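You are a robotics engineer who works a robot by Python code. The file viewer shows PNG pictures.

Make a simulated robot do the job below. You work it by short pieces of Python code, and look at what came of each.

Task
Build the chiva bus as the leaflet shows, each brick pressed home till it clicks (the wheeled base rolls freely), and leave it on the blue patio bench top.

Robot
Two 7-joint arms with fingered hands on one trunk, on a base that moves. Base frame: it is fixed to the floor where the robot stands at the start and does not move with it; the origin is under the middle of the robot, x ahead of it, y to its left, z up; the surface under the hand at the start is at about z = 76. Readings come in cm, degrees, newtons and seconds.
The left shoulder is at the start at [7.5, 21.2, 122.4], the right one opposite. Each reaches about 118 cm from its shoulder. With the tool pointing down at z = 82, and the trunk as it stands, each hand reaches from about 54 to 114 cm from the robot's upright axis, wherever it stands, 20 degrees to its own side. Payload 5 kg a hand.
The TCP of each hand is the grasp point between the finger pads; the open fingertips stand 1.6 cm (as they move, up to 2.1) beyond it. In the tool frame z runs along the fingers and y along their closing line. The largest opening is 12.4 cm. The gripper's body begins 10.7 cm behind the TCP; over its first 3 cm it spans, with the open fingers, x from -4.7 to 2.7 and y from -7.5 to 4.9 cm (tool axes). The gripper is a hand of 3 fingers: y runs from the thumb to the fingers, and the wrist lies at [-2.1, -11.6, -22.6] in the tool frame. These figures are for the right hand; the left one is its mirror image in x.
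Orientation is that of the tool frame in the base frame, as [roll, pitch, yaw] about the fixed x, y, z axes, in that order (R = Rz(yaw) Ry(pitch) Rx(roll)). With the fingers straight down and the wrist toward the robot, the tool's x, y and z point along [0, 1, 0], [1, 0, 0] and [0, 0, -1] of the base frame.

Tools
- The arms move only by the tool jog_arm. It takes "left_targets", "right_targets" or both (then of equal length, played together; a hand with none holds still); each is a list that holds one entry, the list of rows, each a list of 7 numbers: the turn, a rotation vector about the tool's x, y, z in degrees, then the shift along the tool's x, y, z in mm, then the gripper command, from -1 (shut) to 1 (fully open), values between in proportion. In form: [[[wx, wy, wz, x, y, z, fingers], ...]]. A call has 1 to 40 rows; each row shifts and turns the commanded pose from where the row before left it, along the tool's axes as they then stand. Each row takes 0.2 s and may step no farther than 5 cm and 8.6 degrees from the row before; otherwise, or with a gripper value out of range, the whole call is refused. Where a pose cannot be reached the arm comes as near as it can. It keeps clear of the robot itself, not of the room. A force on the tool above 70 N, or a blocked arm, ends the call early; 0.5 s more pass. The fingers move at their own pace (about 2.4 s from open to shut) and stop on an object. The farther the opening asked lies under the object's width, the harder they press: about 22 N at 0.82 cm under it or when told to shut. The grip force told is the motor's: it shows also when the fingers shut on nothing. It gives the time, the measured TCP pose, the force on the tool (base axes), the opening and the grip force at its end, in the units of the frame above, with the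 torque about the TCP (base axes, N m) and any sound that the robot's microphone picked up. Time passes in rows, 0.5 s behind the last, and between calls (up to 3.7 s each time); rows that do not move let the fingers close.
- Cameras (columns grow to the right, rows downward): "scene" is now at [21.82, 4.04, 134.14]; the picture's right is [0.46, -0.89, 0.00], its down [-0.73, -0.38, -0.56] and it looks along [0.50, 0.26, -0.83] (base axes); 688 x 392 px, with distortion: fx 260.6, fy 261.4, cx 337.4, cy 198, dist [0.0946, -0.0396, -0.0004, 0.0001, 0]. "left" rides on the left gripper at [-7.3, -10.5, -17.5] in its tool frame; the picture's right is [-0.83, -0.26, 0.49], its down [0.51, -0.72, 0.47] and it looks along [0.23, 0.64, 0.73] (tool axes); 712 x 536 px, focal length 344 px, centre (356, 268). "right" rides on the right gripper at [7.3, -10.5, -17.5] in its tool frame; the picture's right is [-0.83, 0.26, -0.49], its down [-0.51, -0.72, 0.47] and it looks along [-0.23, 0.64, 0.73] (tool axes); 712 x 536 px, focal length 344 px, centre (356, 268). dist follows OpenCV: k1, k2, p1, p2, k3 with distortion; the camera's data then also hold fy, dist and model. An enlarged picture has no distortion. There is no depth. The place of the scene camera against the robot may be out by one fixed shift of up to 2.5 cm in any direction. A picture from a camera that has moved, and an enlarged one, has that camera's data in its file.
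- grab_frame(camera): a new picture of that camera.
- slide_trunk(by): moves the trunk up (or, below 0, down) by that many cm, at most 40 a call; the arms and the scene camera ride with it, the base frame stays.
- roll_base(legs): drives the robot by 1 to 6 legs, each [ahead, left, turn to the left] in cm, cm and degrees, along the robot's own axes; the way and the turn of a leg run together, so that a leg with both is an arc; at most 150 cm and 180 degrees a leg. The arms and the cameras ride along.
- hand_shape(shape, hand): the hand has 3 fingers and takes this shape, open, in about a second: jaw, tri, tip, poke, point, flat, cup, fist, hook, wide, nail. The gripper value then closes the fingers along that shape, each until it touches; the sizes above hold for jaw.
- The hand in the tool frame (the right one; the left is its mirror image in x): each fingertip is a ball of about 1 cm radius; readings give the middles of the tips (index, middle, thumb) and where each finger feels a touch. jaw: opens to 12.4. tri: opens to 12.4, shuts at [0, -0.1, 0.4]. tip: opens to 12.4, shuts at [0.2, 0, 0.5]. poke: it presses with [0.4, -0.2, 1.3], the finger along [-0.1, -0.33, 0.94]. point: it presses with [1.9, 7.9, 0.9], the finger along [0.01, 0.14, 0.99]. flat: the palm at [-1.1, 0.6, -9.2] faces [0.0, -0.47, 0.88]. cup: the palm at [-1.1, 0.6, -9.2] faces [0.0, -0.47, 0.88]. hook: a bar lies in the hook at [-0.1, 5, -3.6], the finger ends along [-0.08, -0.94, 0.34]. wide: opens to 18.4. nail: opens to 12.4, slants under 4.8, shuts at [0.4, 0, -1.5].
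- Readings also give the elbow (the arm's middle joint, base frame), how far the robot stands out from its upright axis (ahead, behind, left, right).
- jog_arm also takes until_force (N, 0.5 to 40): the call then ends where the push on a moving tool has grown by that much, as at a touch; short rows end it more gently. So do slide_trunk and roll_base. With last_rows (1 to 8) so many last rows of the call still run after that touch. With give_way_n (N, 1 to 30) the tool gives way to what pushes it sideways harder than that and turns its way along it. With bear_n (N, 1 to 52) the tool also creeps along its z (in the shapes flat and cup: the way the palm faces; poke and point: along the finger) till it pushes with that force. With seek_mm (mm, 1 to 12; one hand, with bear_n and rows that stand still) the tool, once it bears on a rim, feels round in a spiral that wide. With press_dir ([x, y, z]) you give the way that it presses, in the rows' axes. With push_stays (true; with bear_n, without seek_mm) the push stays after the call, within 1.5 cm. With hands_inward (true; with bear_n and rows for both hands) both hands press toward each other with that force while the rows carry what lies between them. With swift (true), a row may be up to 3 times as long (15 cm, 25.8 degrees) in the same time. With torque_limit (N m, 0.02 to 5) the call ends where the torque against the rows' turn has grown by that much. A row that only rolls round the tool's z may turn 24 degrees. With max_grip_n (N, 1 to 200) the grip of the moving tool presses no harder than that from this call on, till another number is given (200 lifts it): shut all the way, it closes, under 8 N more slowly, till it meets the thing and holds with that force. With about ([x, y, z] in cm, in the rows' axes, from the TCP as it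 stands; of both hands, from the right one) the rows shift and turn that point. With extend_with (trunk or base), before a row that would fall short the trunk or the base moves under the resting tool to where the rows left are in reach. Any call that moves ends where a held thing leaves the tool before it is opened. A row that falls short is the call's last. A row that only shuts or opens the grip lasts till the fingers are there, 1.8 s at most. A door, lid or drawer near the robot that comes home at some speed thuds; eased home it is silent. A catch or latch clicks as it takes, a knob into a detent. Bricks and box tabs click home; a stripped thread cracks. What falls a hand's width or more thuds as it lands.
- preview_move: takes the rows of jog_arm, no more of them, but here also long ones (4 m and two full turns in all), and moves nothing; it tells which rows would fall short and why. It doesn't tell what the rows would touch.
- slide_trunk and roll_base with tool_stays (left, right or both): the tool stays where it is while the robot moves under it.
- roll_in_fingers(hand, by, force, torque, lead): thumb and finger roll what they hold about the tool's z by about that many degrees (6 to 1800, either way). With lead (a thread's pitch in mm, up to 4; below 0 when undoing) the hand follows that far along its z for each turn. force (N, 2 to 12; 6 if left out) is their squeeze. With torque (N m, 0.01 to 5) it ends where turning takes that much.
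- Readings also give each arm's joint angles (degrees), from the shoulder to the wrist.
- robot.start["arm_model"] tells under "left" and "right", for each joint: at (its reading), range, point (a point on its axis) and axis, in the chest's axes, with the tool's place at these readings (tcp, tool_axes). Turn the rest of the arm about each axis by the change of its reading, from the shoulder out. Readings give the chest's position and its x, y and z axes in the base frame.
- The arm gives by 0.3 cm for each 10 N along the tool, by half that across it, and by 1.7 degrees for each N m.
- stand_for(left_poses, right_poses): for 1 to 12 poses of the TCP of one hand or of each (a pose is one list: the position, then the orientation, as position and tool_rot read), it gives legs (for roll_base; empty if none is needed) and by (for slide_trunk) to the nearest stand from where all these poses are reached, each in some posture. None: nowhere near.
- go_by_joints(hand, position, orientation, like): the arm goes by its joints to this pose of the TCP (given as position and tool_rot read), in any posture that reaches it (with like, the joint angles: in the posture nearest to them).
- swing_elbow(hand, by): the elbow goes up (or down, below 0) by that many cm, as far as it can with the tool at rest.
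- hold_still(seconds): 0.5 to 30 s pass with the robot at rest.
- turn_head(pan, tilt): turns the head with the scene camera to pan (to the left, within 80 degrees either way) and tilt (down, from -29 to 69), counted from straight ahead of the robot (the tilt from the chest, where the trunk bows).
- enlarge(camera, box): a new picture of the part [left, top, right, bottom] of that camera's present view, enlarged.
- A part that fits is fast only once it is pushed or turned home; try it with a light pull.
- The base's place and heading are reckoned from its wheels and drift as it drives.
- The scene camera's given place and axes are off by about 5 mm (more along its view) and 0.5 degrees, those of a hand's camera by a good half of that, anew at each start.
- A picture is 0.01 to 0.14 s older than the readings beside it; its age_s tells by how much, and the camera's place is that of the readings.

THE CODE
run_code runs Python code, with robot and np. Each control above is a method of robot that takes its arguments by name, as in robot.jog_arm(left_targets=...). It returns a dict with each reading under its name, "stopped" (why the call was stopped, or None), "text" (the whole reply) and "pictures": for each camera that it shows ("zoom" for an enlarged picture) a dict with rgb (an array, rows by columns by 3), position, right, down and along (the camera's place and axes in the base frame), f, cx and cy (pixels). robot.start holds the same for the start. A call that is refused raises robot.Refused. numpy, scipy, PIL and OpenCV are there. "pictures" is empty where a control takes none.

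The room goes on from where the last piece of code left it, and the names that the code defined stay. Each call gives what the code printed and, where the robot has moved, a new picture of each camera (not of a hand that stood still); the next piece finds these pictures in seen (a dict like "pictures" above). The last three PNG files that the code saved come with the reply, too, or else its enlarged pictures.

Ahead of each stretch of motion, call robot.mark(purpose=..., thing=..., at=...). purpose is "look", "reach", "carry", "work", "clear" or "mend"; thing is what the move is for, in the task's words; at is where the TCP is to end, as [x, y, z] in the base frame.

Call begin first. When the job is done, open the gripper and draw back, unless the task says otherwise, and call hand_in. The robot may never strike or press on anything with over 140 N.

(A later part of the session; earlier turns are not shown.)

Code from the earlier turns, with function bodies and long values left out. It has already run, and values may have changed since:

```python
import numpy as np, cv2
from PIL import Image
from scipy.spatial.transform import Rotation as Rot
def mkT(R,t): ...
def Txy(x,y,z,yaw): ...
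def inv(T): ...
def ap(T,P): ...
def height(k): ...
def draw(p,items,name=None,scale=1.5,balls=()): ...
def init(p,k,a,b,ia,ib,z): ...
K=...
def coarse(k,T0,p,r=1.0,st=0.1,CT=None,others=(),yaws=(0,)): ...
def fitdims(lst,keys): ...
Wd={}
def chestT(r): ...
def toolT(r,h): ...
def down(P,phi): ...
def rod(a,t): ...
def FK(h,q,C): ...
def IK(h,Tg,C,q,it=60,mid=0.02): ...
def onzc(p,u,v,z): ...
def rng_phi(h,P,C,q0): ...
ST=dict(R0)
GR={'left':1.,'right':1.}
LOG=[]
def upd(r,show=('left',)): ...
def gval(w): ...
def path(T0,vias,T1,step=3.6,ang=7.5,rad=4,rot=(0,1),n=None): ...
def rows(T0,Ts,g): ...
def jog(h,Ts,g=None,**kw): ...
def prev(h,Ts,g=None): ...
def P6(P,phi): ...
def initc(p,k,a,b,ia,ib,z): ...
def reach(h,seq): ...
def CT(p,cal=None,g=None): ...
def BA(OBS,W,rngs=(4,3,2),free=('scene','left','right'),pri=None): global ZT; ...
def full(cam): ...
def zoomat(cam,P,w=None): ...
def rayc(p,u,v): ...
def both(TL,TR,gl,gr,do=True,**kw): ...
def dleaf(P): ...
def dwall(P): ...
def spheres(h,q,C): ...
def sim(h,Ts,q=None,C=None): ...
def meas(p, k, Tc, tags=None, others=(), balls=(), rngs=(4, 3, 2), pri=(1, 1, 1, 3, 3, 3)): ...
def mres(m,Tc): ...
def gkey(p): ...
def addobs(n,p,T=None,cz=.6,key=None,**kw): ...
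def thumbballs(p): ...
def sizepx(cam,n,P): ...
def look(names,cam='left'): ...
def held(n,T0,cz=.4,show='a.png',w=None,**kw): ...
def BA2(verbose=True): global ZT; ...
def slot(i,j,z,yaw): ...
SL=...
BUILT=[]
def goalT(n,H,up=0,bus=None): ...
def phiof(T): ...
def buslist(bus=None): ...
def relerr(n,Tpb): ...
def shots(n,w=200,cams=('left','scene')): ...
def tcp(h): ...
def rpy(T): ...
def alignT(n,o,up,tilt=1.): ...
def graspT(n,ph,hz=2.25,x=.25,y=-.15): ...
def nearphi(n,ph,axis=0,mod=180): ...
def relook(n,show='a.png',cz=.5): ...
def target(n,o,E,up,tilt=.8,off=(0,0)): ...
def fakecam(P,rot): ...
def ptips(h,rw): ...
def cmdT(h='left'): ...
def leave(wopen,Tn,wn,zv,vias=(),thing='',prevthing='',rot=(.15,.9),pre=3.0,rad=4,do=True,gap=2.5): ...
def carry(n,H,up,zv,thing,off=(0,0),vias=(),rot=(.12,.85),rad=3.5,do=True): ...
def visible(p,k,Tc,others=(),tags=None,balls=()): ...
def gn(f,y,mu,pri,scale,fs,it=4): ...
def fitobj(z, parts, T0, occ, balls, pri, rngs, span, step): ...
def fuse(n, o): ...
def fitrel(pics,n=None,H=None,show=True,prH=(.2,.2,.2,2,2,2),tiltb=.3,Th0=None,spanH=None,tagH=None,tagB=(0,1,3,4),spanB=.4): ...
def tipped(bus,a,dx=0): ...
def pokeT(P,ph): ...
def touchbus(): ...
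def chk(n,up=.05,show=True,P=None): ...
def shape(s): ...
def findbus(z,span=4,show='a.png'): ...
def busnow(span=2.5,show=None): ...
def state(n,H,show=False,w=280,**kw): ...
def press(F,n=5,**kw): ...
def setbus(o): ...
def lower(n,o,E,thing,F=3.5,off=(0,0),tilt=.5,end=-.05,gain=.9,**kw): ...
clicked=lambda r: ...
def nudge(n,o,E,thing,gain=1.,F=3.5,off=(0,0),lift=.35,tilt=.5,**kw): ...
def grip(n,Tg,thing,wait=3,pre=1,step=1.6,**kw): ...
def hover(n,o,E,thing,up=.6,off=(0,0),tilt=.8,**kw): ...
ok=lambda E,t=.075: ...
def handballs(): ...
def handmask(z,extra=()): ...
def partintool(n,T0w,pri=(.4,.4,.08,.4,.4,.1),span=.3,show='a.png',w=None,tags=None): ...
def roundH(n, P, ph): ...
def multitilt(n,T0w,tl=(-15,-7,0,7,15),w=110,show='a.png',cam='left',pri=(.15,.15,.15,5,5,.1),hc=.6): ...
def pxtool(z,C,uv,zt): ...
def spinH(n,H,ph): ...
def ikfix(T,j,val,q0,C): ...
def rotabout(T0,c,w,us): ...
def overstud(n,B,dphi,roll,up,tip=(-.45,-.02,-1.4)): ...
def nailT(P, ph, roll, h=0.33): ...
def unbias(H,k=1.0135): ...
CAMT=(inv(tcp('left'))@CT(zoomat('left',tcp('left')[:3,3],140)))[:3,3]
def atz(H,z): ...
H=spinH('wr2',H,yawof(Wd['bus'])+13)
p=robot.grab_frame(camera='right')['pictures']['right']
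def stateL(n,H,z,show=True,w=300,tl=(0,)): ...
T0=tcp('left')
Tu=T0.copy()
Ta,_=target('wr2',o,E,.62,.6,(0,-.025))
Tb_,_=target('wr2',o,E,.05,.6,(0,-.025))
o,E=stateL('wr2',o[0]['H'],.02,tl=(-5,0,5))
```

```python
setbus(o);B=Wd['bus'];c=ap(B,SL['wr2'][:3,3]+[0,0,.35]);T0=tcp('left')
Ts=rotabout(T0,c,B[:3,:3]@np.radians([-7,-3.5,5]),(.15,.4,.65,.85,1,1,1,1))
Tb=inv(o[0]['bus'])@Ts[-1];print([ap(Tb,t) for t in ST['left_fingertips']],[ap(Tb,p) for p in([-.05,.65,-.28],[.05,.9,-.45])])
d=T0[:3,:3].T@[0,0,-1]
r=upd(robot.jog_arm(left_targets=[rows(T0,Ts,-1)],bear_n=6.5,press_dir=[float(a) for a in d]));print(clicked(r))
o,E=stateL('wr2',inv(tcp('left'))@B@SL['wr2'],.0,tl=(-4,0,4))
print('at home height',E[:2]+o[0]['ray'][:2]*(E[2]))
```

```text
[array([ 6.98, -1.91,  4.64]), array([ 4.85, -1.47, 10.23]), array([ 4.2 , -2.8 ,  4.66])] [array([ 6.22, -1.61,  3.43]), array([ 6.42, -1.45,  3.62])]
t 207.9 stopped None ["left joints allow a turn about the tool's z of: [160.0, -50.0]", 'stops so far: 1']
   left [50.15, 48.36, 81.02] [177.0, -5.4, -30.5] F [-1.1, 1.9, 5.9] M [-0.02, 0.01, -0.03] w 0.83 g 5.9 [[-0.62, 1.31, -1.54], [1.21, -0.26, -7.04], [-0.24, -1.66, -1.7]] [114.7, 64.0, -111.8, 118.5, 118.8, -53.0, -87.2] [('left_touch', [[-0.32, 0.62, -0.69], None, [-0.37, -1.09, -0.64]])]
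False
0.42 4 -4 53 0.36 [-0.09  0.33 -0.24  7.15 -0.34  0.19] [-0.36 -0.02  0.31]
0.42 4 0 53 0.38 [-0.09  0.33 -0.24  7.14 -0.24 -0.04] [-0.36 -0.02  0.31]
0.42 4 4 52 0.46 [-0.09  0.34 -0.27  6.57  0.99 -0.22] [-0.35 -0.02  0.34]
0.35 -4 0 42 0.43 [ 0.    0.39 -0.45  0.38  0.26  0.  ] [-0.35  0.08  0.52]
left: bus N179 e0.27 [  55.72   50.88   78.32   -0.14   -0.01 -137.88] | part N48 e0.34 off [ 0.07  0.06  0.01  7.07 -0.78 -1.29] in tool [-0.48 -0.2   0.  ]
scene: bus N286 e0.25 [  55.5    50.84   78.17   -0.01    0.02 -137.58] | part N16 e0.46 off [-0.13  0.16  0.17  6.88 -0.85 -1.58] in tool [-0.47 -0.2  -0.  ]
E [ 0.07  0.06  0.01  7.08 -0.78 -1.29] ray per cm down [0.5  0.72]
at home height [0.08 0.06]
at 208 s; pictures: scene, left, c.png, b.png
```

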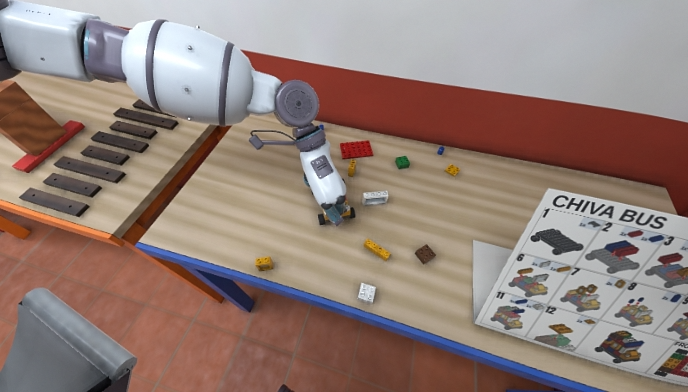

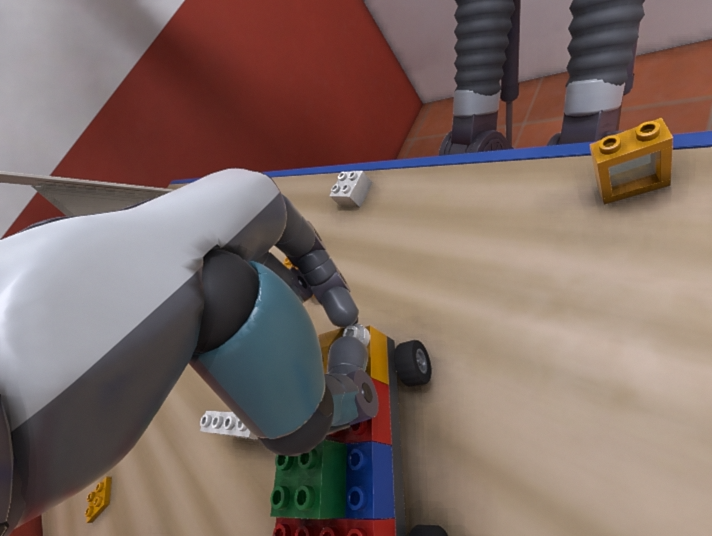

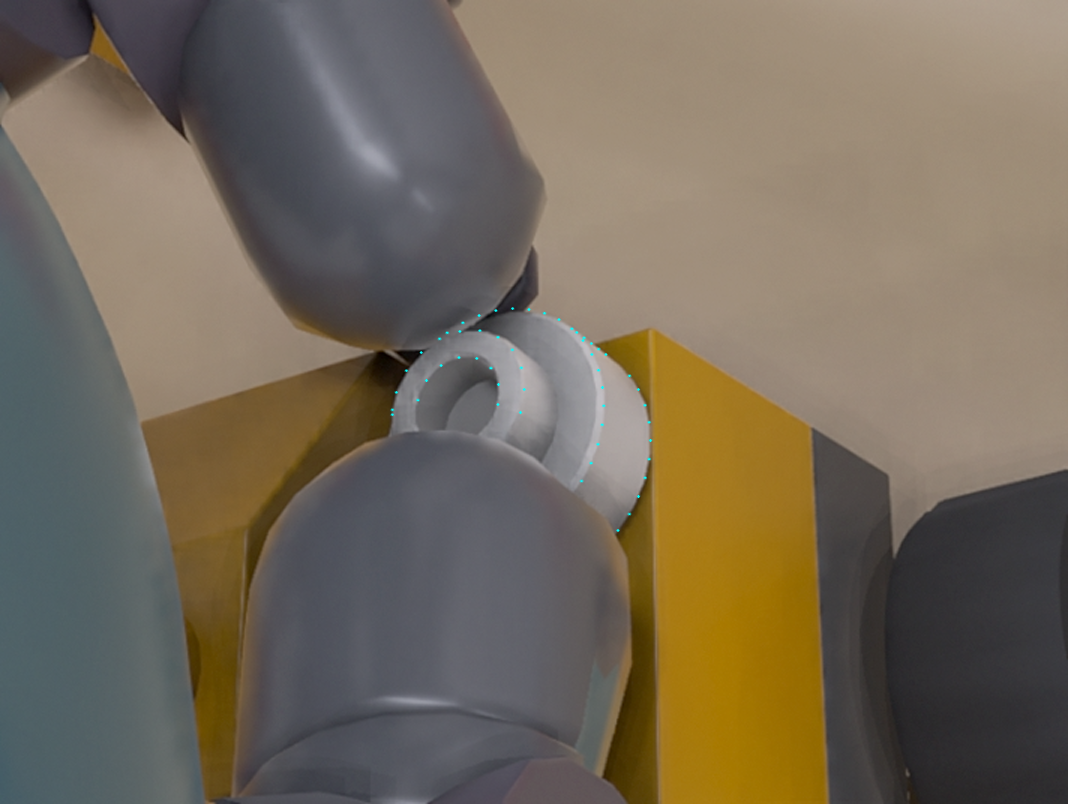

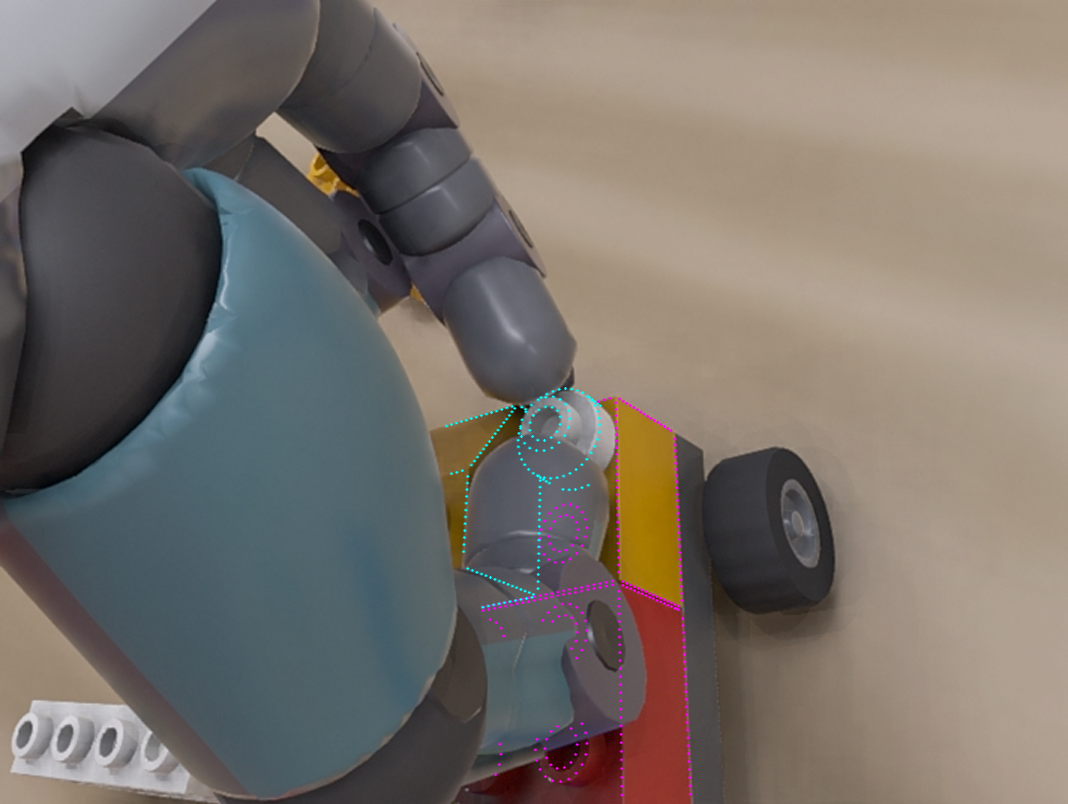

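```python
def overstud(n,B,dphi,roll,up,off=(0,0),tip=(-.49,.09,-1.61)):
    R=B[:3,:3]@Rot.from_rotvec(np.radians([roll,0,0])).as_matrix()@down([0,0,0],dphi)[:3,:3]
    P=ap(B@SL[n],[0,0,height(K[n])+.45+1.05+up])+B[:3,:3]@[off[0],off[1],0];return mkT(R,P-R@np.array(tip))
setbus(o);B=Wd['bus'];Tm=tcp('left');Tc=cmdT();T0=Tc.copy();T0[:3,3]=Tm[:3,3]+[0,0,.03]
T1=overstud('wr2',B,50,0,.45,(-.15,0));print(rpy(T1),T1[:3,3]-Tm[:3,3])
Tu=T0.copy();Tu[2,3]+=.75
robot.mark(purpose='work',thing='white round plate',at=[float(a) for a in T1[:3,3]-[0,0,.45]])
Ts=[T0,T0,T0,Tu]+path(Tu,[],T1,n=6)+[T1]
r=upd(robot.jog_arm(left_targets=[rows(Tc,Ts,[-1]+[gval(1.3)]*5+[-1]*5)],max_grip_n=12));GR['left']=-1.
o=fitrel(shots('wr2',300),show=True);setbus(o);B=o[0]['bus']
print([ap(inv(B)@tcp('left'),t) for t in ST['left_fingertips']])
z=zoomat('scene',ap(B@SL['wr2'],[0,0,1]),50);Image.fromarray(z['rgb']).save('c.png')
```

```text
cmd-meas [-0.04 -0.02 -0.47] [ 0.1  -0.08 -0.03] 6
[ 50.55  49.12  81.99 180.     0.     2.12] [0.3  0.72 0.72]
t 211.2 stopped None ["left joints allow a turn about the tool's z of: [180.0, -170.0]", 'stops so far: 1']
   left [50.46, 49.15, 81.96] [-180.0, 0.2, 2.0] F [0.1, -0.7, 0.9] M [0.04, -0.01, 0.03] w 0.0 g 11.6 [[-0.68, 0.51, -1.52], [1.23, -0.44, -6.33], [-0.28, -0.75, -1.7]] [119.7, 69.0, -116.9, 125.0, 103.2, -39.3, -46.9] []
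left: bus N222 e0.27 [  55.77   50.89   78.17   -0.27   -0.18 -137.52]
scene: bus N304 e0.29 [  55.54   50.86   78.28   -0.07   -0.14 -137.23]
[array([ 5.92, -2.18,  5.4 ]), array([ 3.86, -1.68, 10.21]), array([ 4.8 , -2.88,  5.58])]
at 211 s; pictures: scene, left, a.png, b.png, c.png
```

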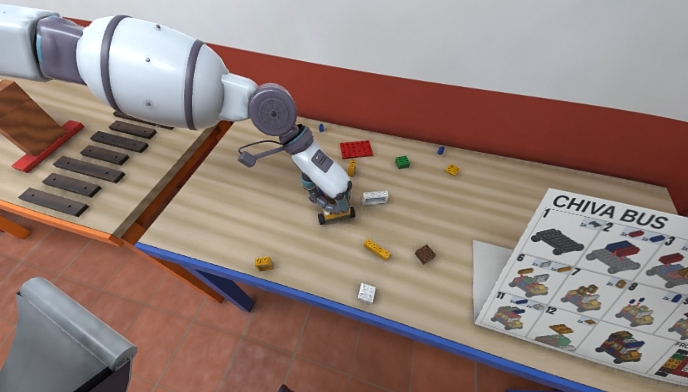

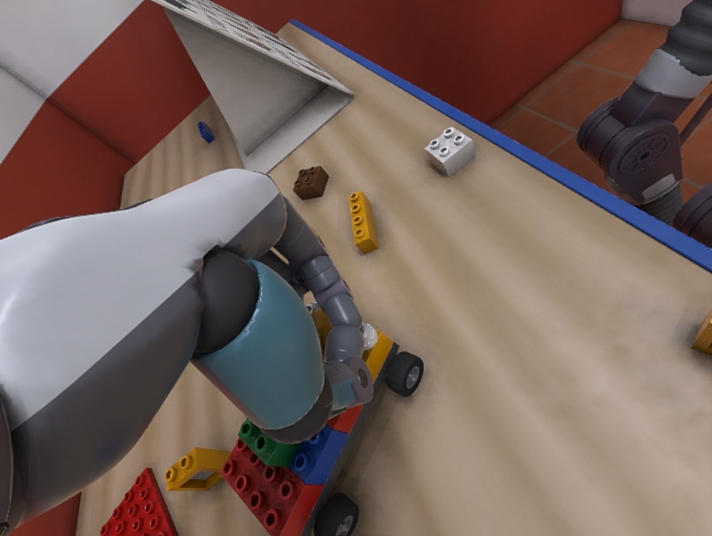

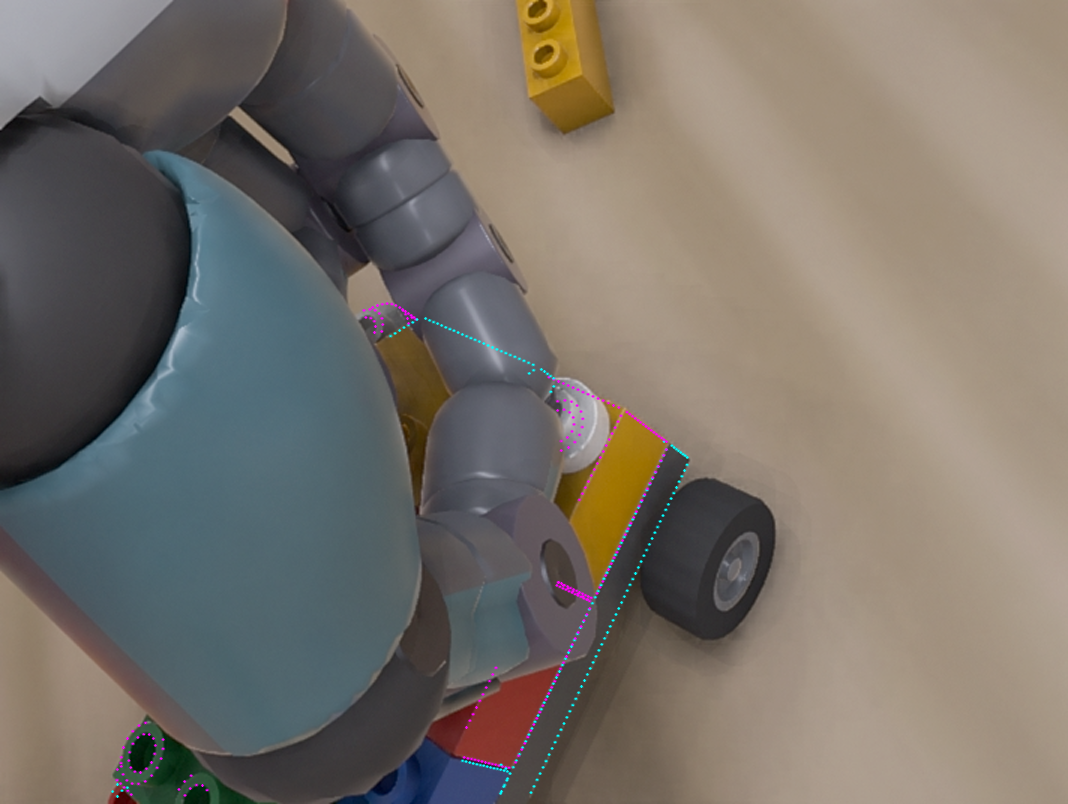

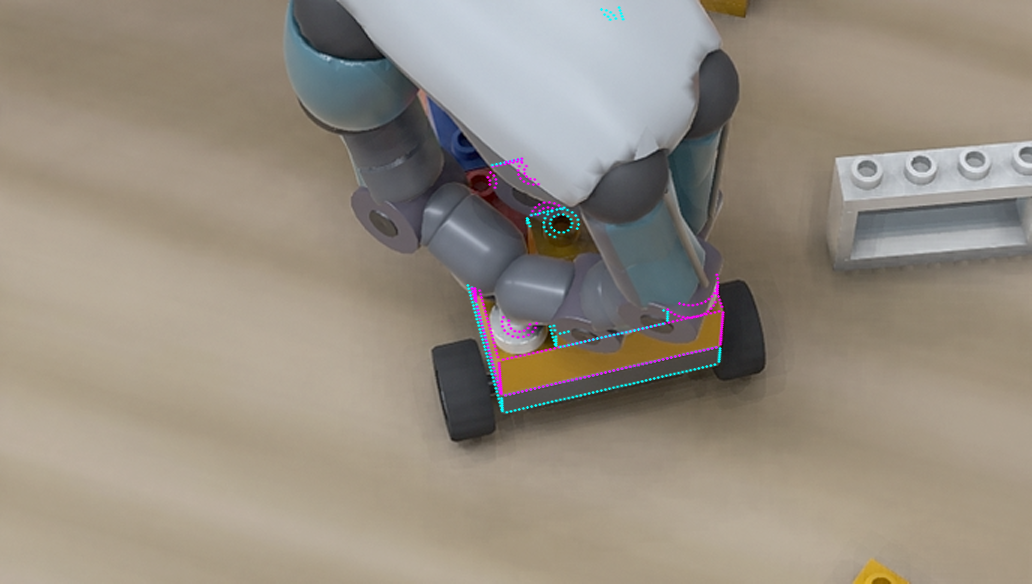

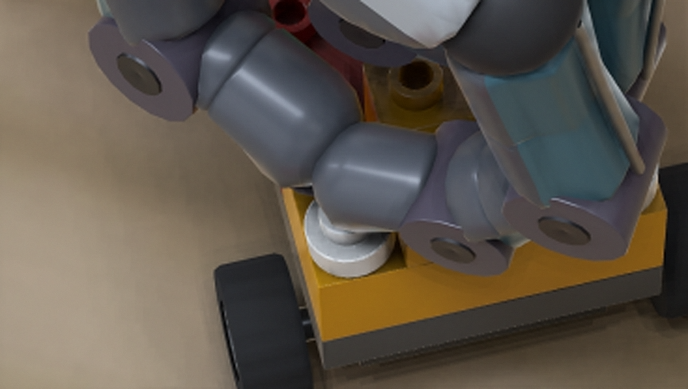

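```python
T0=tcp('left');t=np.array(ST['left_fingertips']);m=ap(inv(B)@T0,(t[0]+t[2])/2)
T1=T0.copy();T1[:3,3]+=B[:3,:3]@[5.6-m[0],-2.37-m[1],0];T2=T1.copy();T2[2,3]-=.6
r=jog('left',[T1,T1]+path(T1,[],T2,n=3),until_force=2.5)
if not clicked(r): r=press(6.5,5)
print(clicked(r))
o=fitrel(shots('wr2',300),show=True);setbus(o);B=o[0]['bus']
print([ap(inv(B)@tcp('left'),t) for t in ST['left_fingertips']])
z=zoomat('scene',ap(B@SL['wr2'],[0,0,1]),50);Image.fromarray(z['rgb']).save('c.png')
```

```text
t 212.8 stopped stopped in row 5 (left hand): the force on the tool changed by as much as was asked; the commanded pose now lies on the row's line, as far along as the tool got ["left joints allow a turn about the tool's z of: [180.0, -170.0]", 'stops so far: 1', "stopped in row 5 (left hand): the force on the tool changed by as much as was asked; the commanded pose now lies on the row's line, as far along as the tool got"]
   left [50.47, 48.84, 81.58] [-180.0, 0.2, 2.0] F [0.1, 0.6, -0.1] M [-0.02, -0.02, -0.02] w 0.0 g 12.1 [[-0.68, 0.51, -1.52], [1.25, -0.31, -7.08], [-0.28, -0.75, -1.7]] [119.1, 68.6, -116.8, 125.0, 102.6, -38.8, -46.4] []
t 214.0 stopped None ["left joints allow a turn about the tool's z of: [180.0, -170.0]", 'stops so far: 1']
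   left [50.46, 48.75, 81.52] [179.9, 0.1, 2.0] F [-2.0, 0.9, 8.1] M [-0.01, 0.0, -0.01] w 0.0 g 11.7 [[-0.68, 0.51, -1.52], [1.25, -0.31, -7.08], [-0.16, -0.82, -1.68]] [118.9, 68.6, -116.7, 124.9, 102.6, -38.7, -46.5] []
False
left: bus N190 e0.31 [  55.82   51.07   78.37   -0.41   -0.09 -137.43]
scene: bus N204 e0.25 [  55.61   50.94   78.29   -0.02   -0.03 -137.15]
[array([ 6.34, -2.01,  4.92]), array([ 4.36, -1.43, 10.49]), array([ 5.08, -2.68,  5.07])]
at 214 s; pictures: scene, left, a.png, b.png, c.png
```

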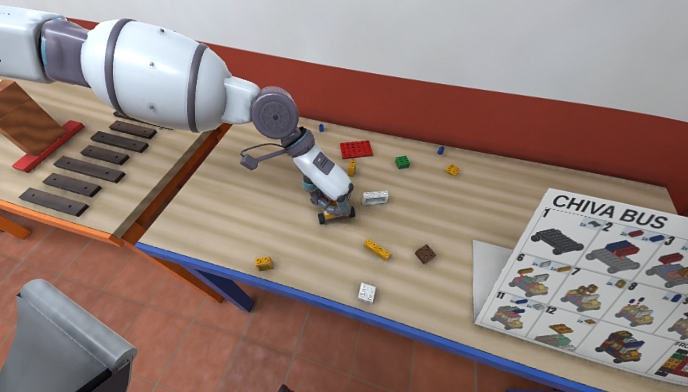

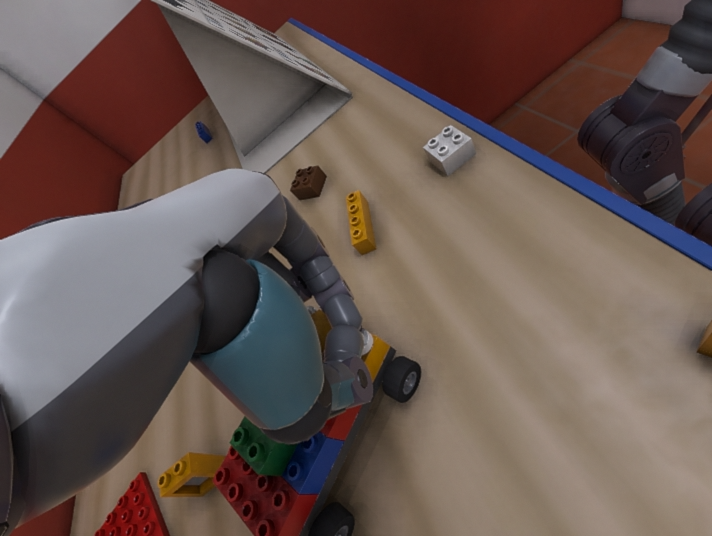

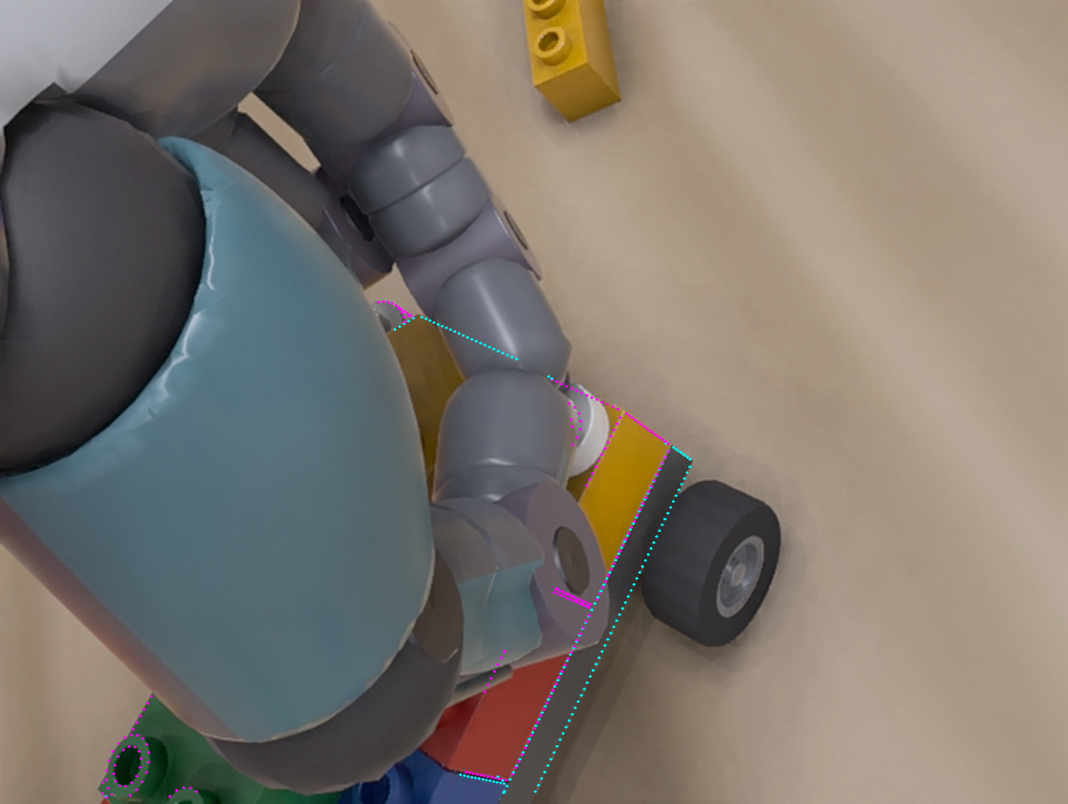

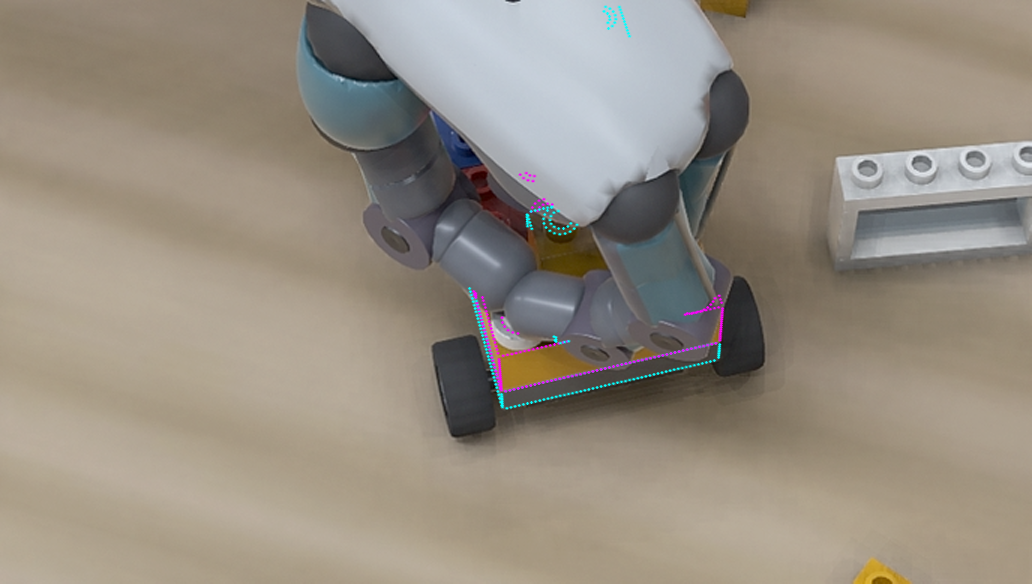

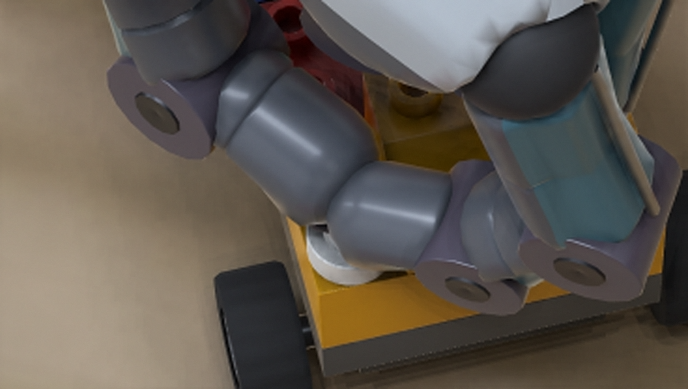

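```python
P=ap(B@SL['wr2'],[0,0,.6])
zl=zoomat('left',P,70);zs=zoomat('scene',P,36)
Image.fromarray(zl['rgb']).resize((1424,1072),Image.LANCZOS).save('a.png')
Bf,Bt=handballs();Tt=inv(CT(zs))@tcp('left')
draw(zl,[(K['wr2'],inv(CT(zl))@o[0]['bus']@SL['wr2']),(K['yel24'],inv(CT(zl))@o[0]['bus']@SL['yel24']),(K['slope'],inv(CT(zl))@o[0]['bus']@SL['slope'])],'b.png')
draw(zs,[(K['wr2'],inv(CT(zs))@o[1]['bus']@SL['wr2']),(K['yel24'],inv(CT(zs))@o[1]['bus']@SL['yel24']),(K['slope'],inv(CT(zs))@o[1]['bus']@SL['slope'])],'c.png')
print(r['text'])
```

```text
time: 214.0
left_position: [50.46, 48.75, 81.52]
left_tool_rot: [179.9, 0.1, 2.0]
left_force: [-2.0, 0.9, 8.1]
left_mean force: [-0.33, 0.27, 5.5]
left_torque: [-0.01, 0.0, -0.01]
left_gripper_width: 0.0
left_grip_force: 11.7
left_shape: nail
left_fingertips: [[-0.68, 0.51, -1.52], [1.25, -0.31, -7.08], [-0.16, -0.82, -1.68]]
left_joint angles: [118.9, 68.6, -116.7, 124.9, 102.6, -38.7, -46.5]
left_elbow: [28.24, 93.77, 121.11]
right_position: [55.81, -3.84, 109.05]
right_tool_rot: [180.0, 0.0, 90.2]
right_force: [-0.6, 0.6, 1.3]
right_mean force: [0.12, 0.09, -0.03]
right_torque: [0.01, 0.02, -0.01]
right_gripper_width: 12.35
right_grip_force: 0.0
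right_shape: jaw
right_fingertips: [[0.92, 7.16, 0.41], [-1.59, 7.15, 0.46], [0.03, -7.26, 0.2]]
right_joint angles: [97.4, 83.5, -53.3, 138.0, 70.5, -80.4, 54.2]
right_elbow: [16.66, -39.26, 121.82]
left joints allow a turn about the tool's z of: [180.0, -170.0]
trunk travel left (down, up): [-41.9, 14.4]
robot x, y, heading: [0.35, 28.86, 0.2]
stands out: [64.7, 26.4, 73.3, 76.8]
chest position: [6.23, 29.05, 123.4]
chest axes: [[0.8804, 0.0034, -0.4743], [-0.0038, 1.0, 0.0001], [0.4743, 0.0017, 0.8804]]
head pan, tilt: [27.6, 55.8]
stops so far: 1
at 214 s; pictures: a.png, b.png, c.png
```

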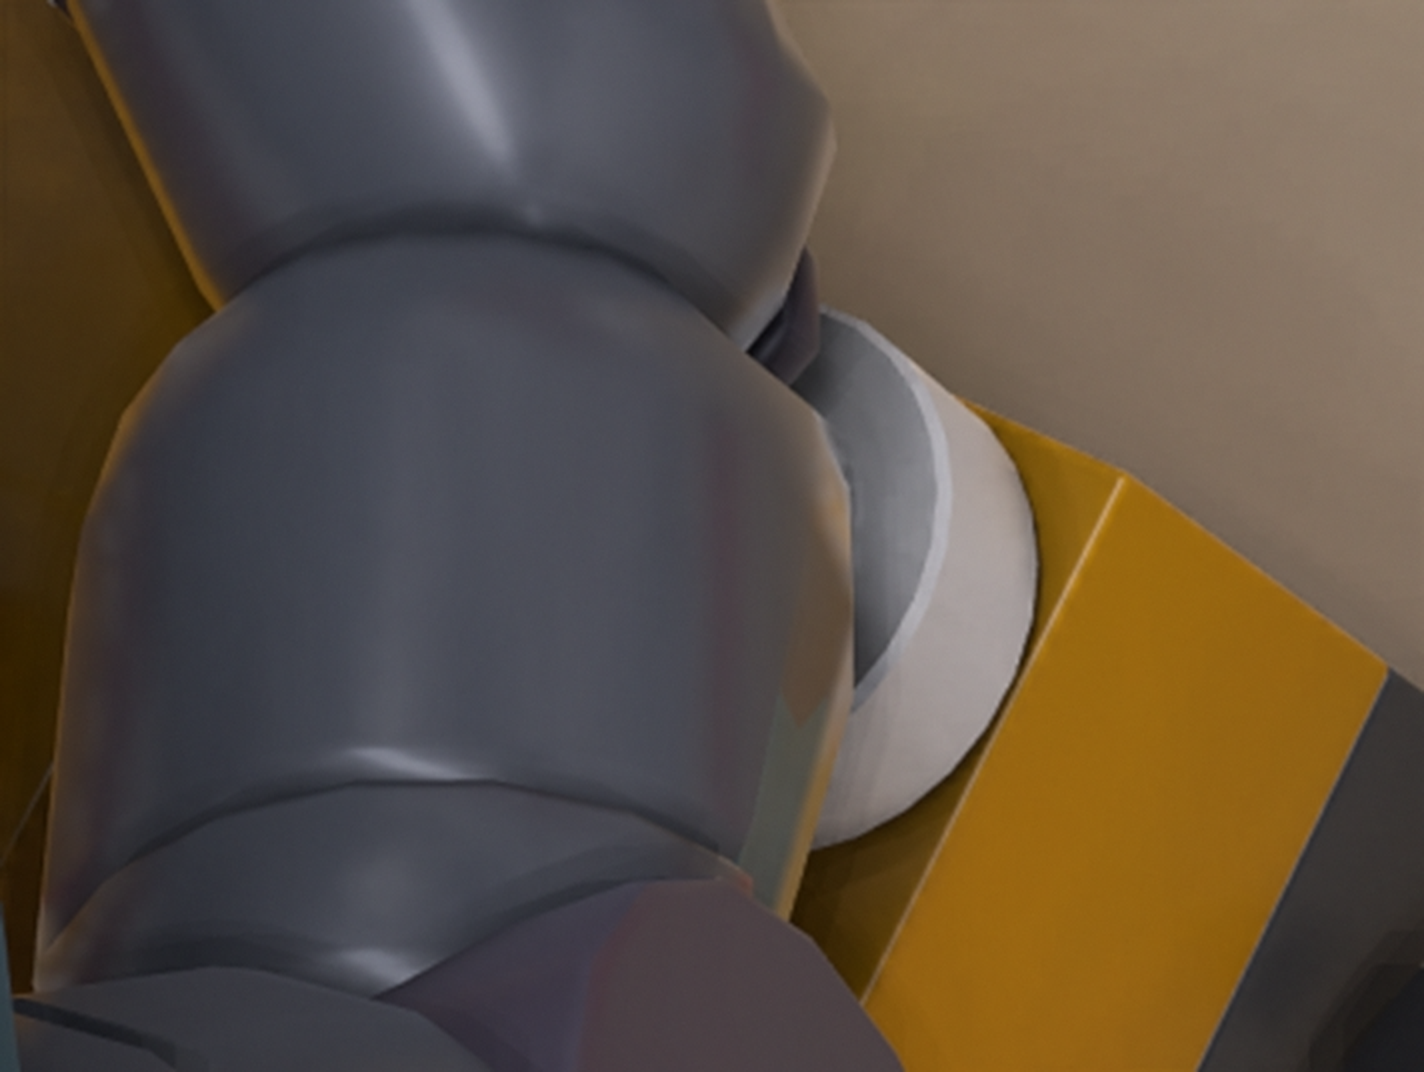

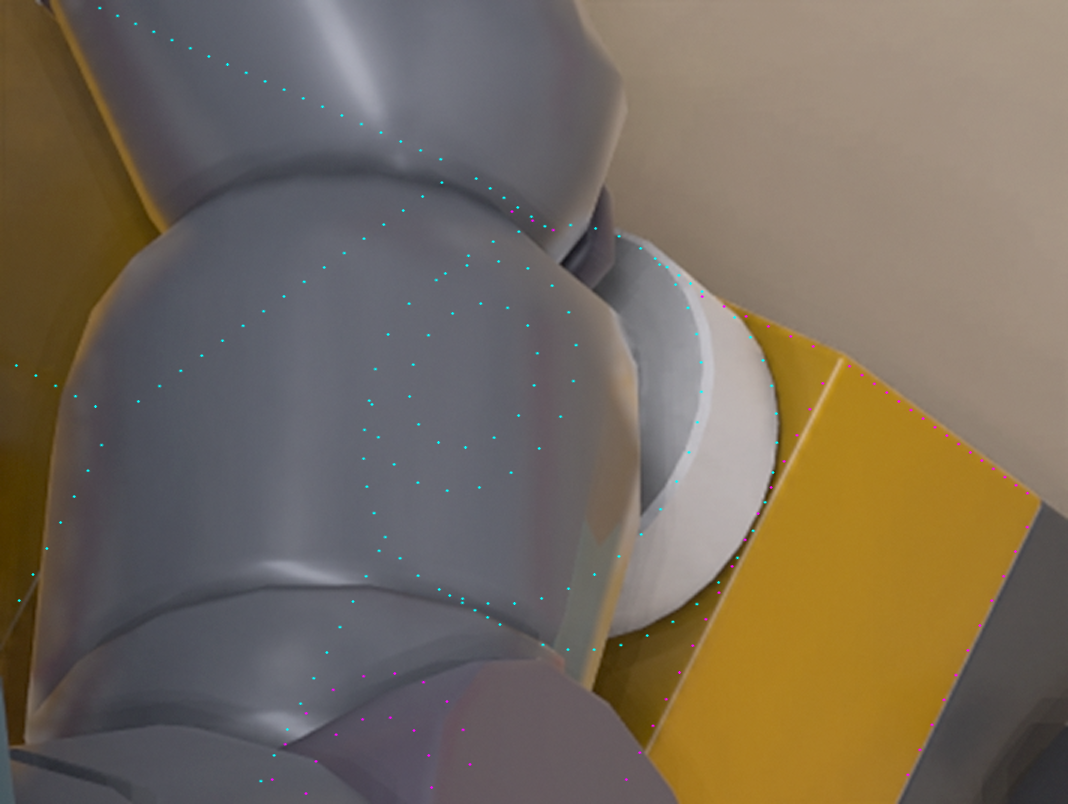

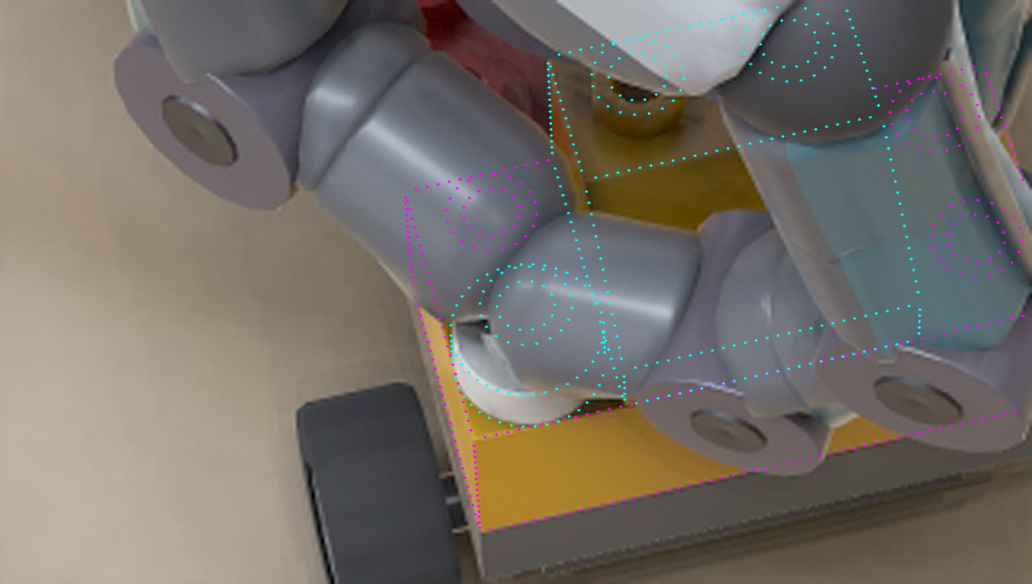

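```python
Ci=inv(CT(zl));Bw=o[0]['bus'];mk=np.zeros(zl['rgb'].shape[:2],np.uint8);cv2.fillPoly(mk,[(np.array([(0,0),(840,0),(835,320),(830,420),(865,490),(862,720),(825,860),(800,1072),(0,1072)])/2).astype(np.int32)],1);zl['mask']=mk>0
m=fitobj(zl,[(K['wr2'],np.eye(4),None)],Ci@Bw@SL['wr2']@Txy(0,0,.04,0),[],[],(.02,.02,.08,4,4,.1),(12,8,5,3),0,0)
print(m['N'],m['e'],relerr('wr2',inv(Ci@Bw)@m['Tc']));draw(zl,[(K['wr2'],m['Tc'])],'a.png')
Cb=inv(Bw)@CT(zl)
for u in((820,350),(790,385)):print([pxtool(zl,Cb,u,zt) for zt in(3.9,4.0,4.1)])
Cs=inv(o[1]['bus'])@CT(zs)
for u in((488,330),(457,322)):print('scene',[pxtool(zs,Cs,np.array(u)/1.5*2,zt) for zt in(3.9,4.0,4.1)])
```

```text
29 0.4207691883376954 [ 0.02  0.    0.01 -1.23  2.13  0.  ]
[array([ 6.24, -2.72,  3.9 ]), array([ 6.23, -2.79,  4.  ]), array([ 6.22, -2.87,  4.1 ])]
[array([ 6.11, -2.68,  3.9 ]), array([ 6.1 , -2.75,  4.  ]), array([ 6.09, -2.83,  4.1 ])]
scene [array([ 5.75, -2.83,  3.9 ]), array([ 5.81, -2.84,  4.  ]), array([ 5.88, -2.85,  4.1 ])]
scene [array([ 5.58, -3.11,  3.9 ]), array([ 5.64, -3.12,  4.  ]), array([ 5.7 , -3.13,  4.1 ])]
at 214 s; pictures: a.png
```

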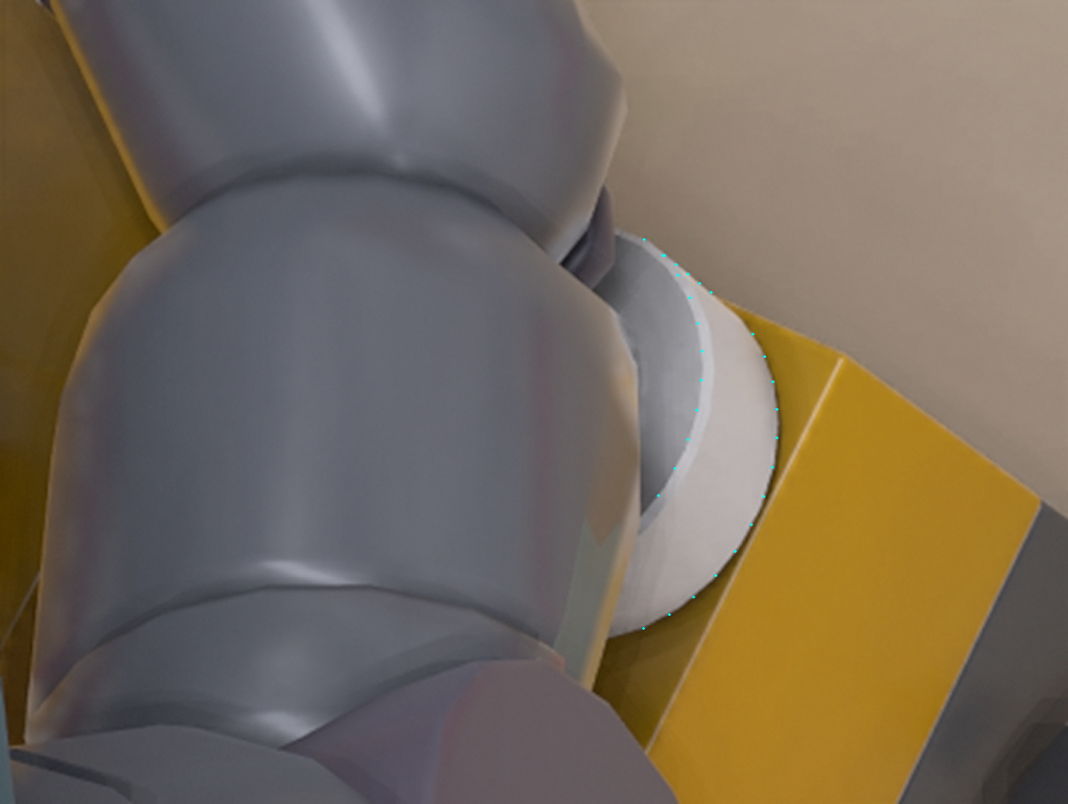

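```python
Tm=tcp('left');Tc=cmdT();T0=Tc.copy();T0[:3,3]=Tm[:3,3]+[0,0,.22]
T1=T0.copy();T1[:3,3]+=B[:3,:3]@[-.33,-.04,0];T2=T1.copy();T2[2,3]-=.4
r=upd(robot.jog_arm(left_targets=[rows(Tc,[T0,T1,T1]+path(T1,[],T2,n=2),-1)],until_force=2.5))
if not clicked(r): r=press(6.5,5)
print(clicked(r))
o=fitrel(shots('wr2',300),show=False);setbus(o);B=o[0]['bus']
print([ap(inv(B)@tcp('left'),t) for t in ST['left_fingertips']])
P=ap(B@SL['wr2'],[0,0,.6]);zl=zoomat('left',P,70);draw(zl,[(K['wr2'],inv(CT(zl))@o[0]['bus']@SL['wr2']),(K['yel24'],inv(CT(zl))@o[0]['bus']@SL['yel24'])],'b.png')
z=zoomat('scene',ap(B@SL['wr2'],[0,0,1]),50);Image.fromarray(z['rgb']).save('c.png')
```

```text
cmd-meas [-0.1   0.01 -0.49] [ 0.07 -0.15 -0.11] 6
t 215.5 stopped None ["left joints allow a turn about the tool's z of: [180.0, -170.0]", 'stops so far: 1']
   left [50.76, 49.08, 81.59] [-180.0, 0.2, 2.0] F [-1.4, -0.8, 0.2] M [-0.01, 0.02, 0.0] w 0.0 g 12.0 [[-0.68, 0.51, -1.52], [1.25, -0.31, -7.08], [-0.32, -0.89, -1.7]] [118.7, 68.8, -116.2, 124.6, 103.1, -39.2, -47.1] []
t 216.7 stopped None ["left joints allow a turn about the tool's z of: [180.0, -170.0]", 'heard: click', 'stops so far: 1']
   left [50.67, 49.1, 81.61] [179.9, 0.1, 2.0] F [-1.0, 0.1, 6.2] M [-0.01, 0.02, 0.05] w 0.0 g 11.7 [[-0.78, 0.61, -1.45], [1.25, -0.31, -7.08], [-0.31, -0.95, -1.64]] [118.5, 68.7, -116.1, 124.5, 103.0, -39.1, -47.1] []
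True
left: bus N178 e0.33 [  56.14   51.26   78.3    -0.06    0.02 -137.36]
scene: bus N219 e0.28 [  55.86   51.16   78.29   -0.03   -0.05 -137.25]
[array([ 6.42, -1.99,  4.84]), array([ 4.27, -1.37, 10.47]), array([ 5.04, -2.87,  5.02])]
at 217 s; pictures: scene, b.png, c.png
```

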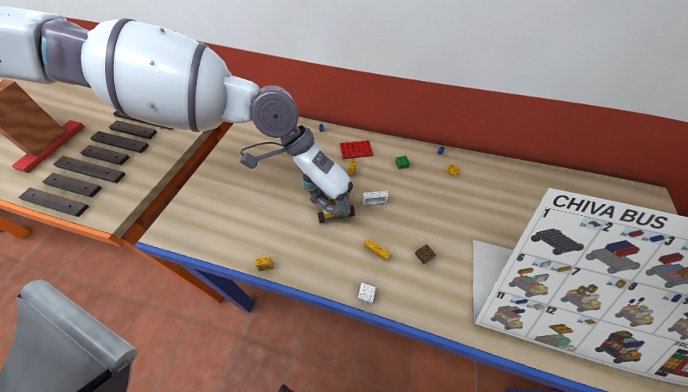

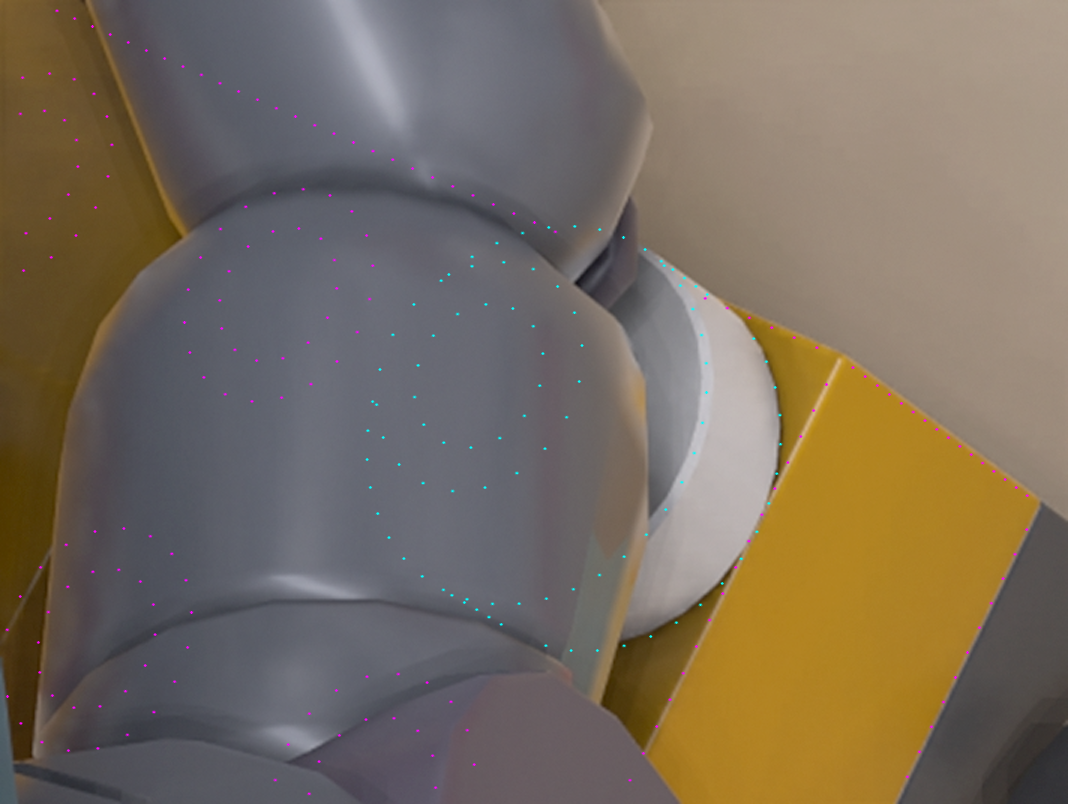

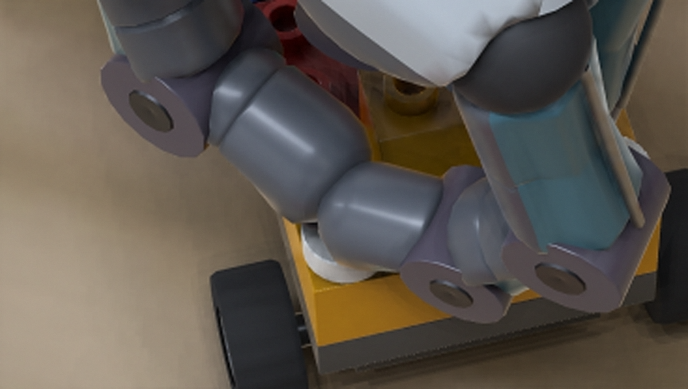

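```python
BUILT.append('wr2');B=Wd['bus'];print(rpy(B),height(K['wwin']),height(K['ywin1']),height(K['cyl1']))
Tb=inv(B)@Wd['wwin'];print(rpy(Tb),[ap(Tb,[s,0,0]) for s in(-3.2,-4.3,-5,-6.1)])
for l in LOG:
    if l.get('left_shape')=='tip':print(l['time'],l['left_gripper_width'],l['left_fingertips'],l.get('left_touch'),l['left_force'])
z=zoomat('scene',Wd['wwin'][:3,3]+[-2,3,1],110);Image.fromarray(z['rgb']).resize((1376,778),Image.LANCZOS).save('a.png')
Cb=inv(o[1]['bus'])@CT(z);zsc=z
```

```text
[  56.14   51.26   78.13    0.      0.   -137.36] 3.84 3.84 1.92
[ 3.22 11.09 -2.24  0.    0.   81.32] [array([ 2.74,  7.93, -2.24]), array([ 2.57,  6.84, -2.24]), array([ 2.47,  6.15, -2.24]), array([ 2.3 ,  5.06, -2.24])]
130.9 11.21 [[-0.03, 7.02, 0.26], [1.28, -0.4, -5.32], [-0.01, -6.99, 0.21]] None [-0.2, 0.8, 0.4]
137.8 2.69 [[-0.24, 2.17, 0.47], [1.34, -0.47, -6.67], [-0.02, -2.28, 0.34]] [[-0.22, 1.65, 0.58], None, [0.04, -1.58, 0.23]] [-0.4, -0.1, -0.7]
139.4 3.92 [[-0.11, 2.89, 0.44], [1.31, -0.37, -5.72], [0.03, -3.14, 0.35]] None [0.3, 0.1, -0.7]
141.1 2.64 [[-0.16, 2.22, 0.48], [1.16, -0.35, -6.76], [0.04, -2.41, 0.27]] [[-0.06, 1.57, 0.48], None, [-0.02, -1.66, 0.27]] [0.3, 0.3, -0.1]
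144.1 2.6 [[-0.16, 2.22, 0.48], [1.2, -0.33, -7.13], [0.04, -2.41, 0.27]] [[-0.16, 1.53, 0.49], None, [-0.07, -1.66, 0.33]] [0.2, 0.2, 1.0]
145.0 2.6 [[-0.16, 2.22, 0.48], [1.2, -0.33, -7.13], [0.04, -2.41, 0.27]] [[-0.27, 1.55, 0.5], None, [-0.06, -1.61, 0.33]] [0.4, 0.0, -0.7]
146.7 2.6 [[-0.16, 2.22, 0.48], [1.2, -0.33, -7.13], [0.04, -2.41, 0.27]] [[-0.14, 1.53, 0.54], None, [-0.1, -1.59, 0.34]] [0.0, 0.2, 0.7]
148.2 2.66 [[-0.16, 2.22, 0.48], [1.2, -0.33, -7.13], [0.04, -2.41, 0.27]] [[-0.21, 1.46, 0.48], None, [-0.11, -1.72, 0.34]] [-2.1, 2.0, 19.1]
153.4 4.22 [[-0.15, 3.1, 0.53], [1.16, -0.45, -5.68], [-0.04, -3.15, 0.28]] None [0.5, 0.1, -0.4]
at 217 s; pictures: a.png
```

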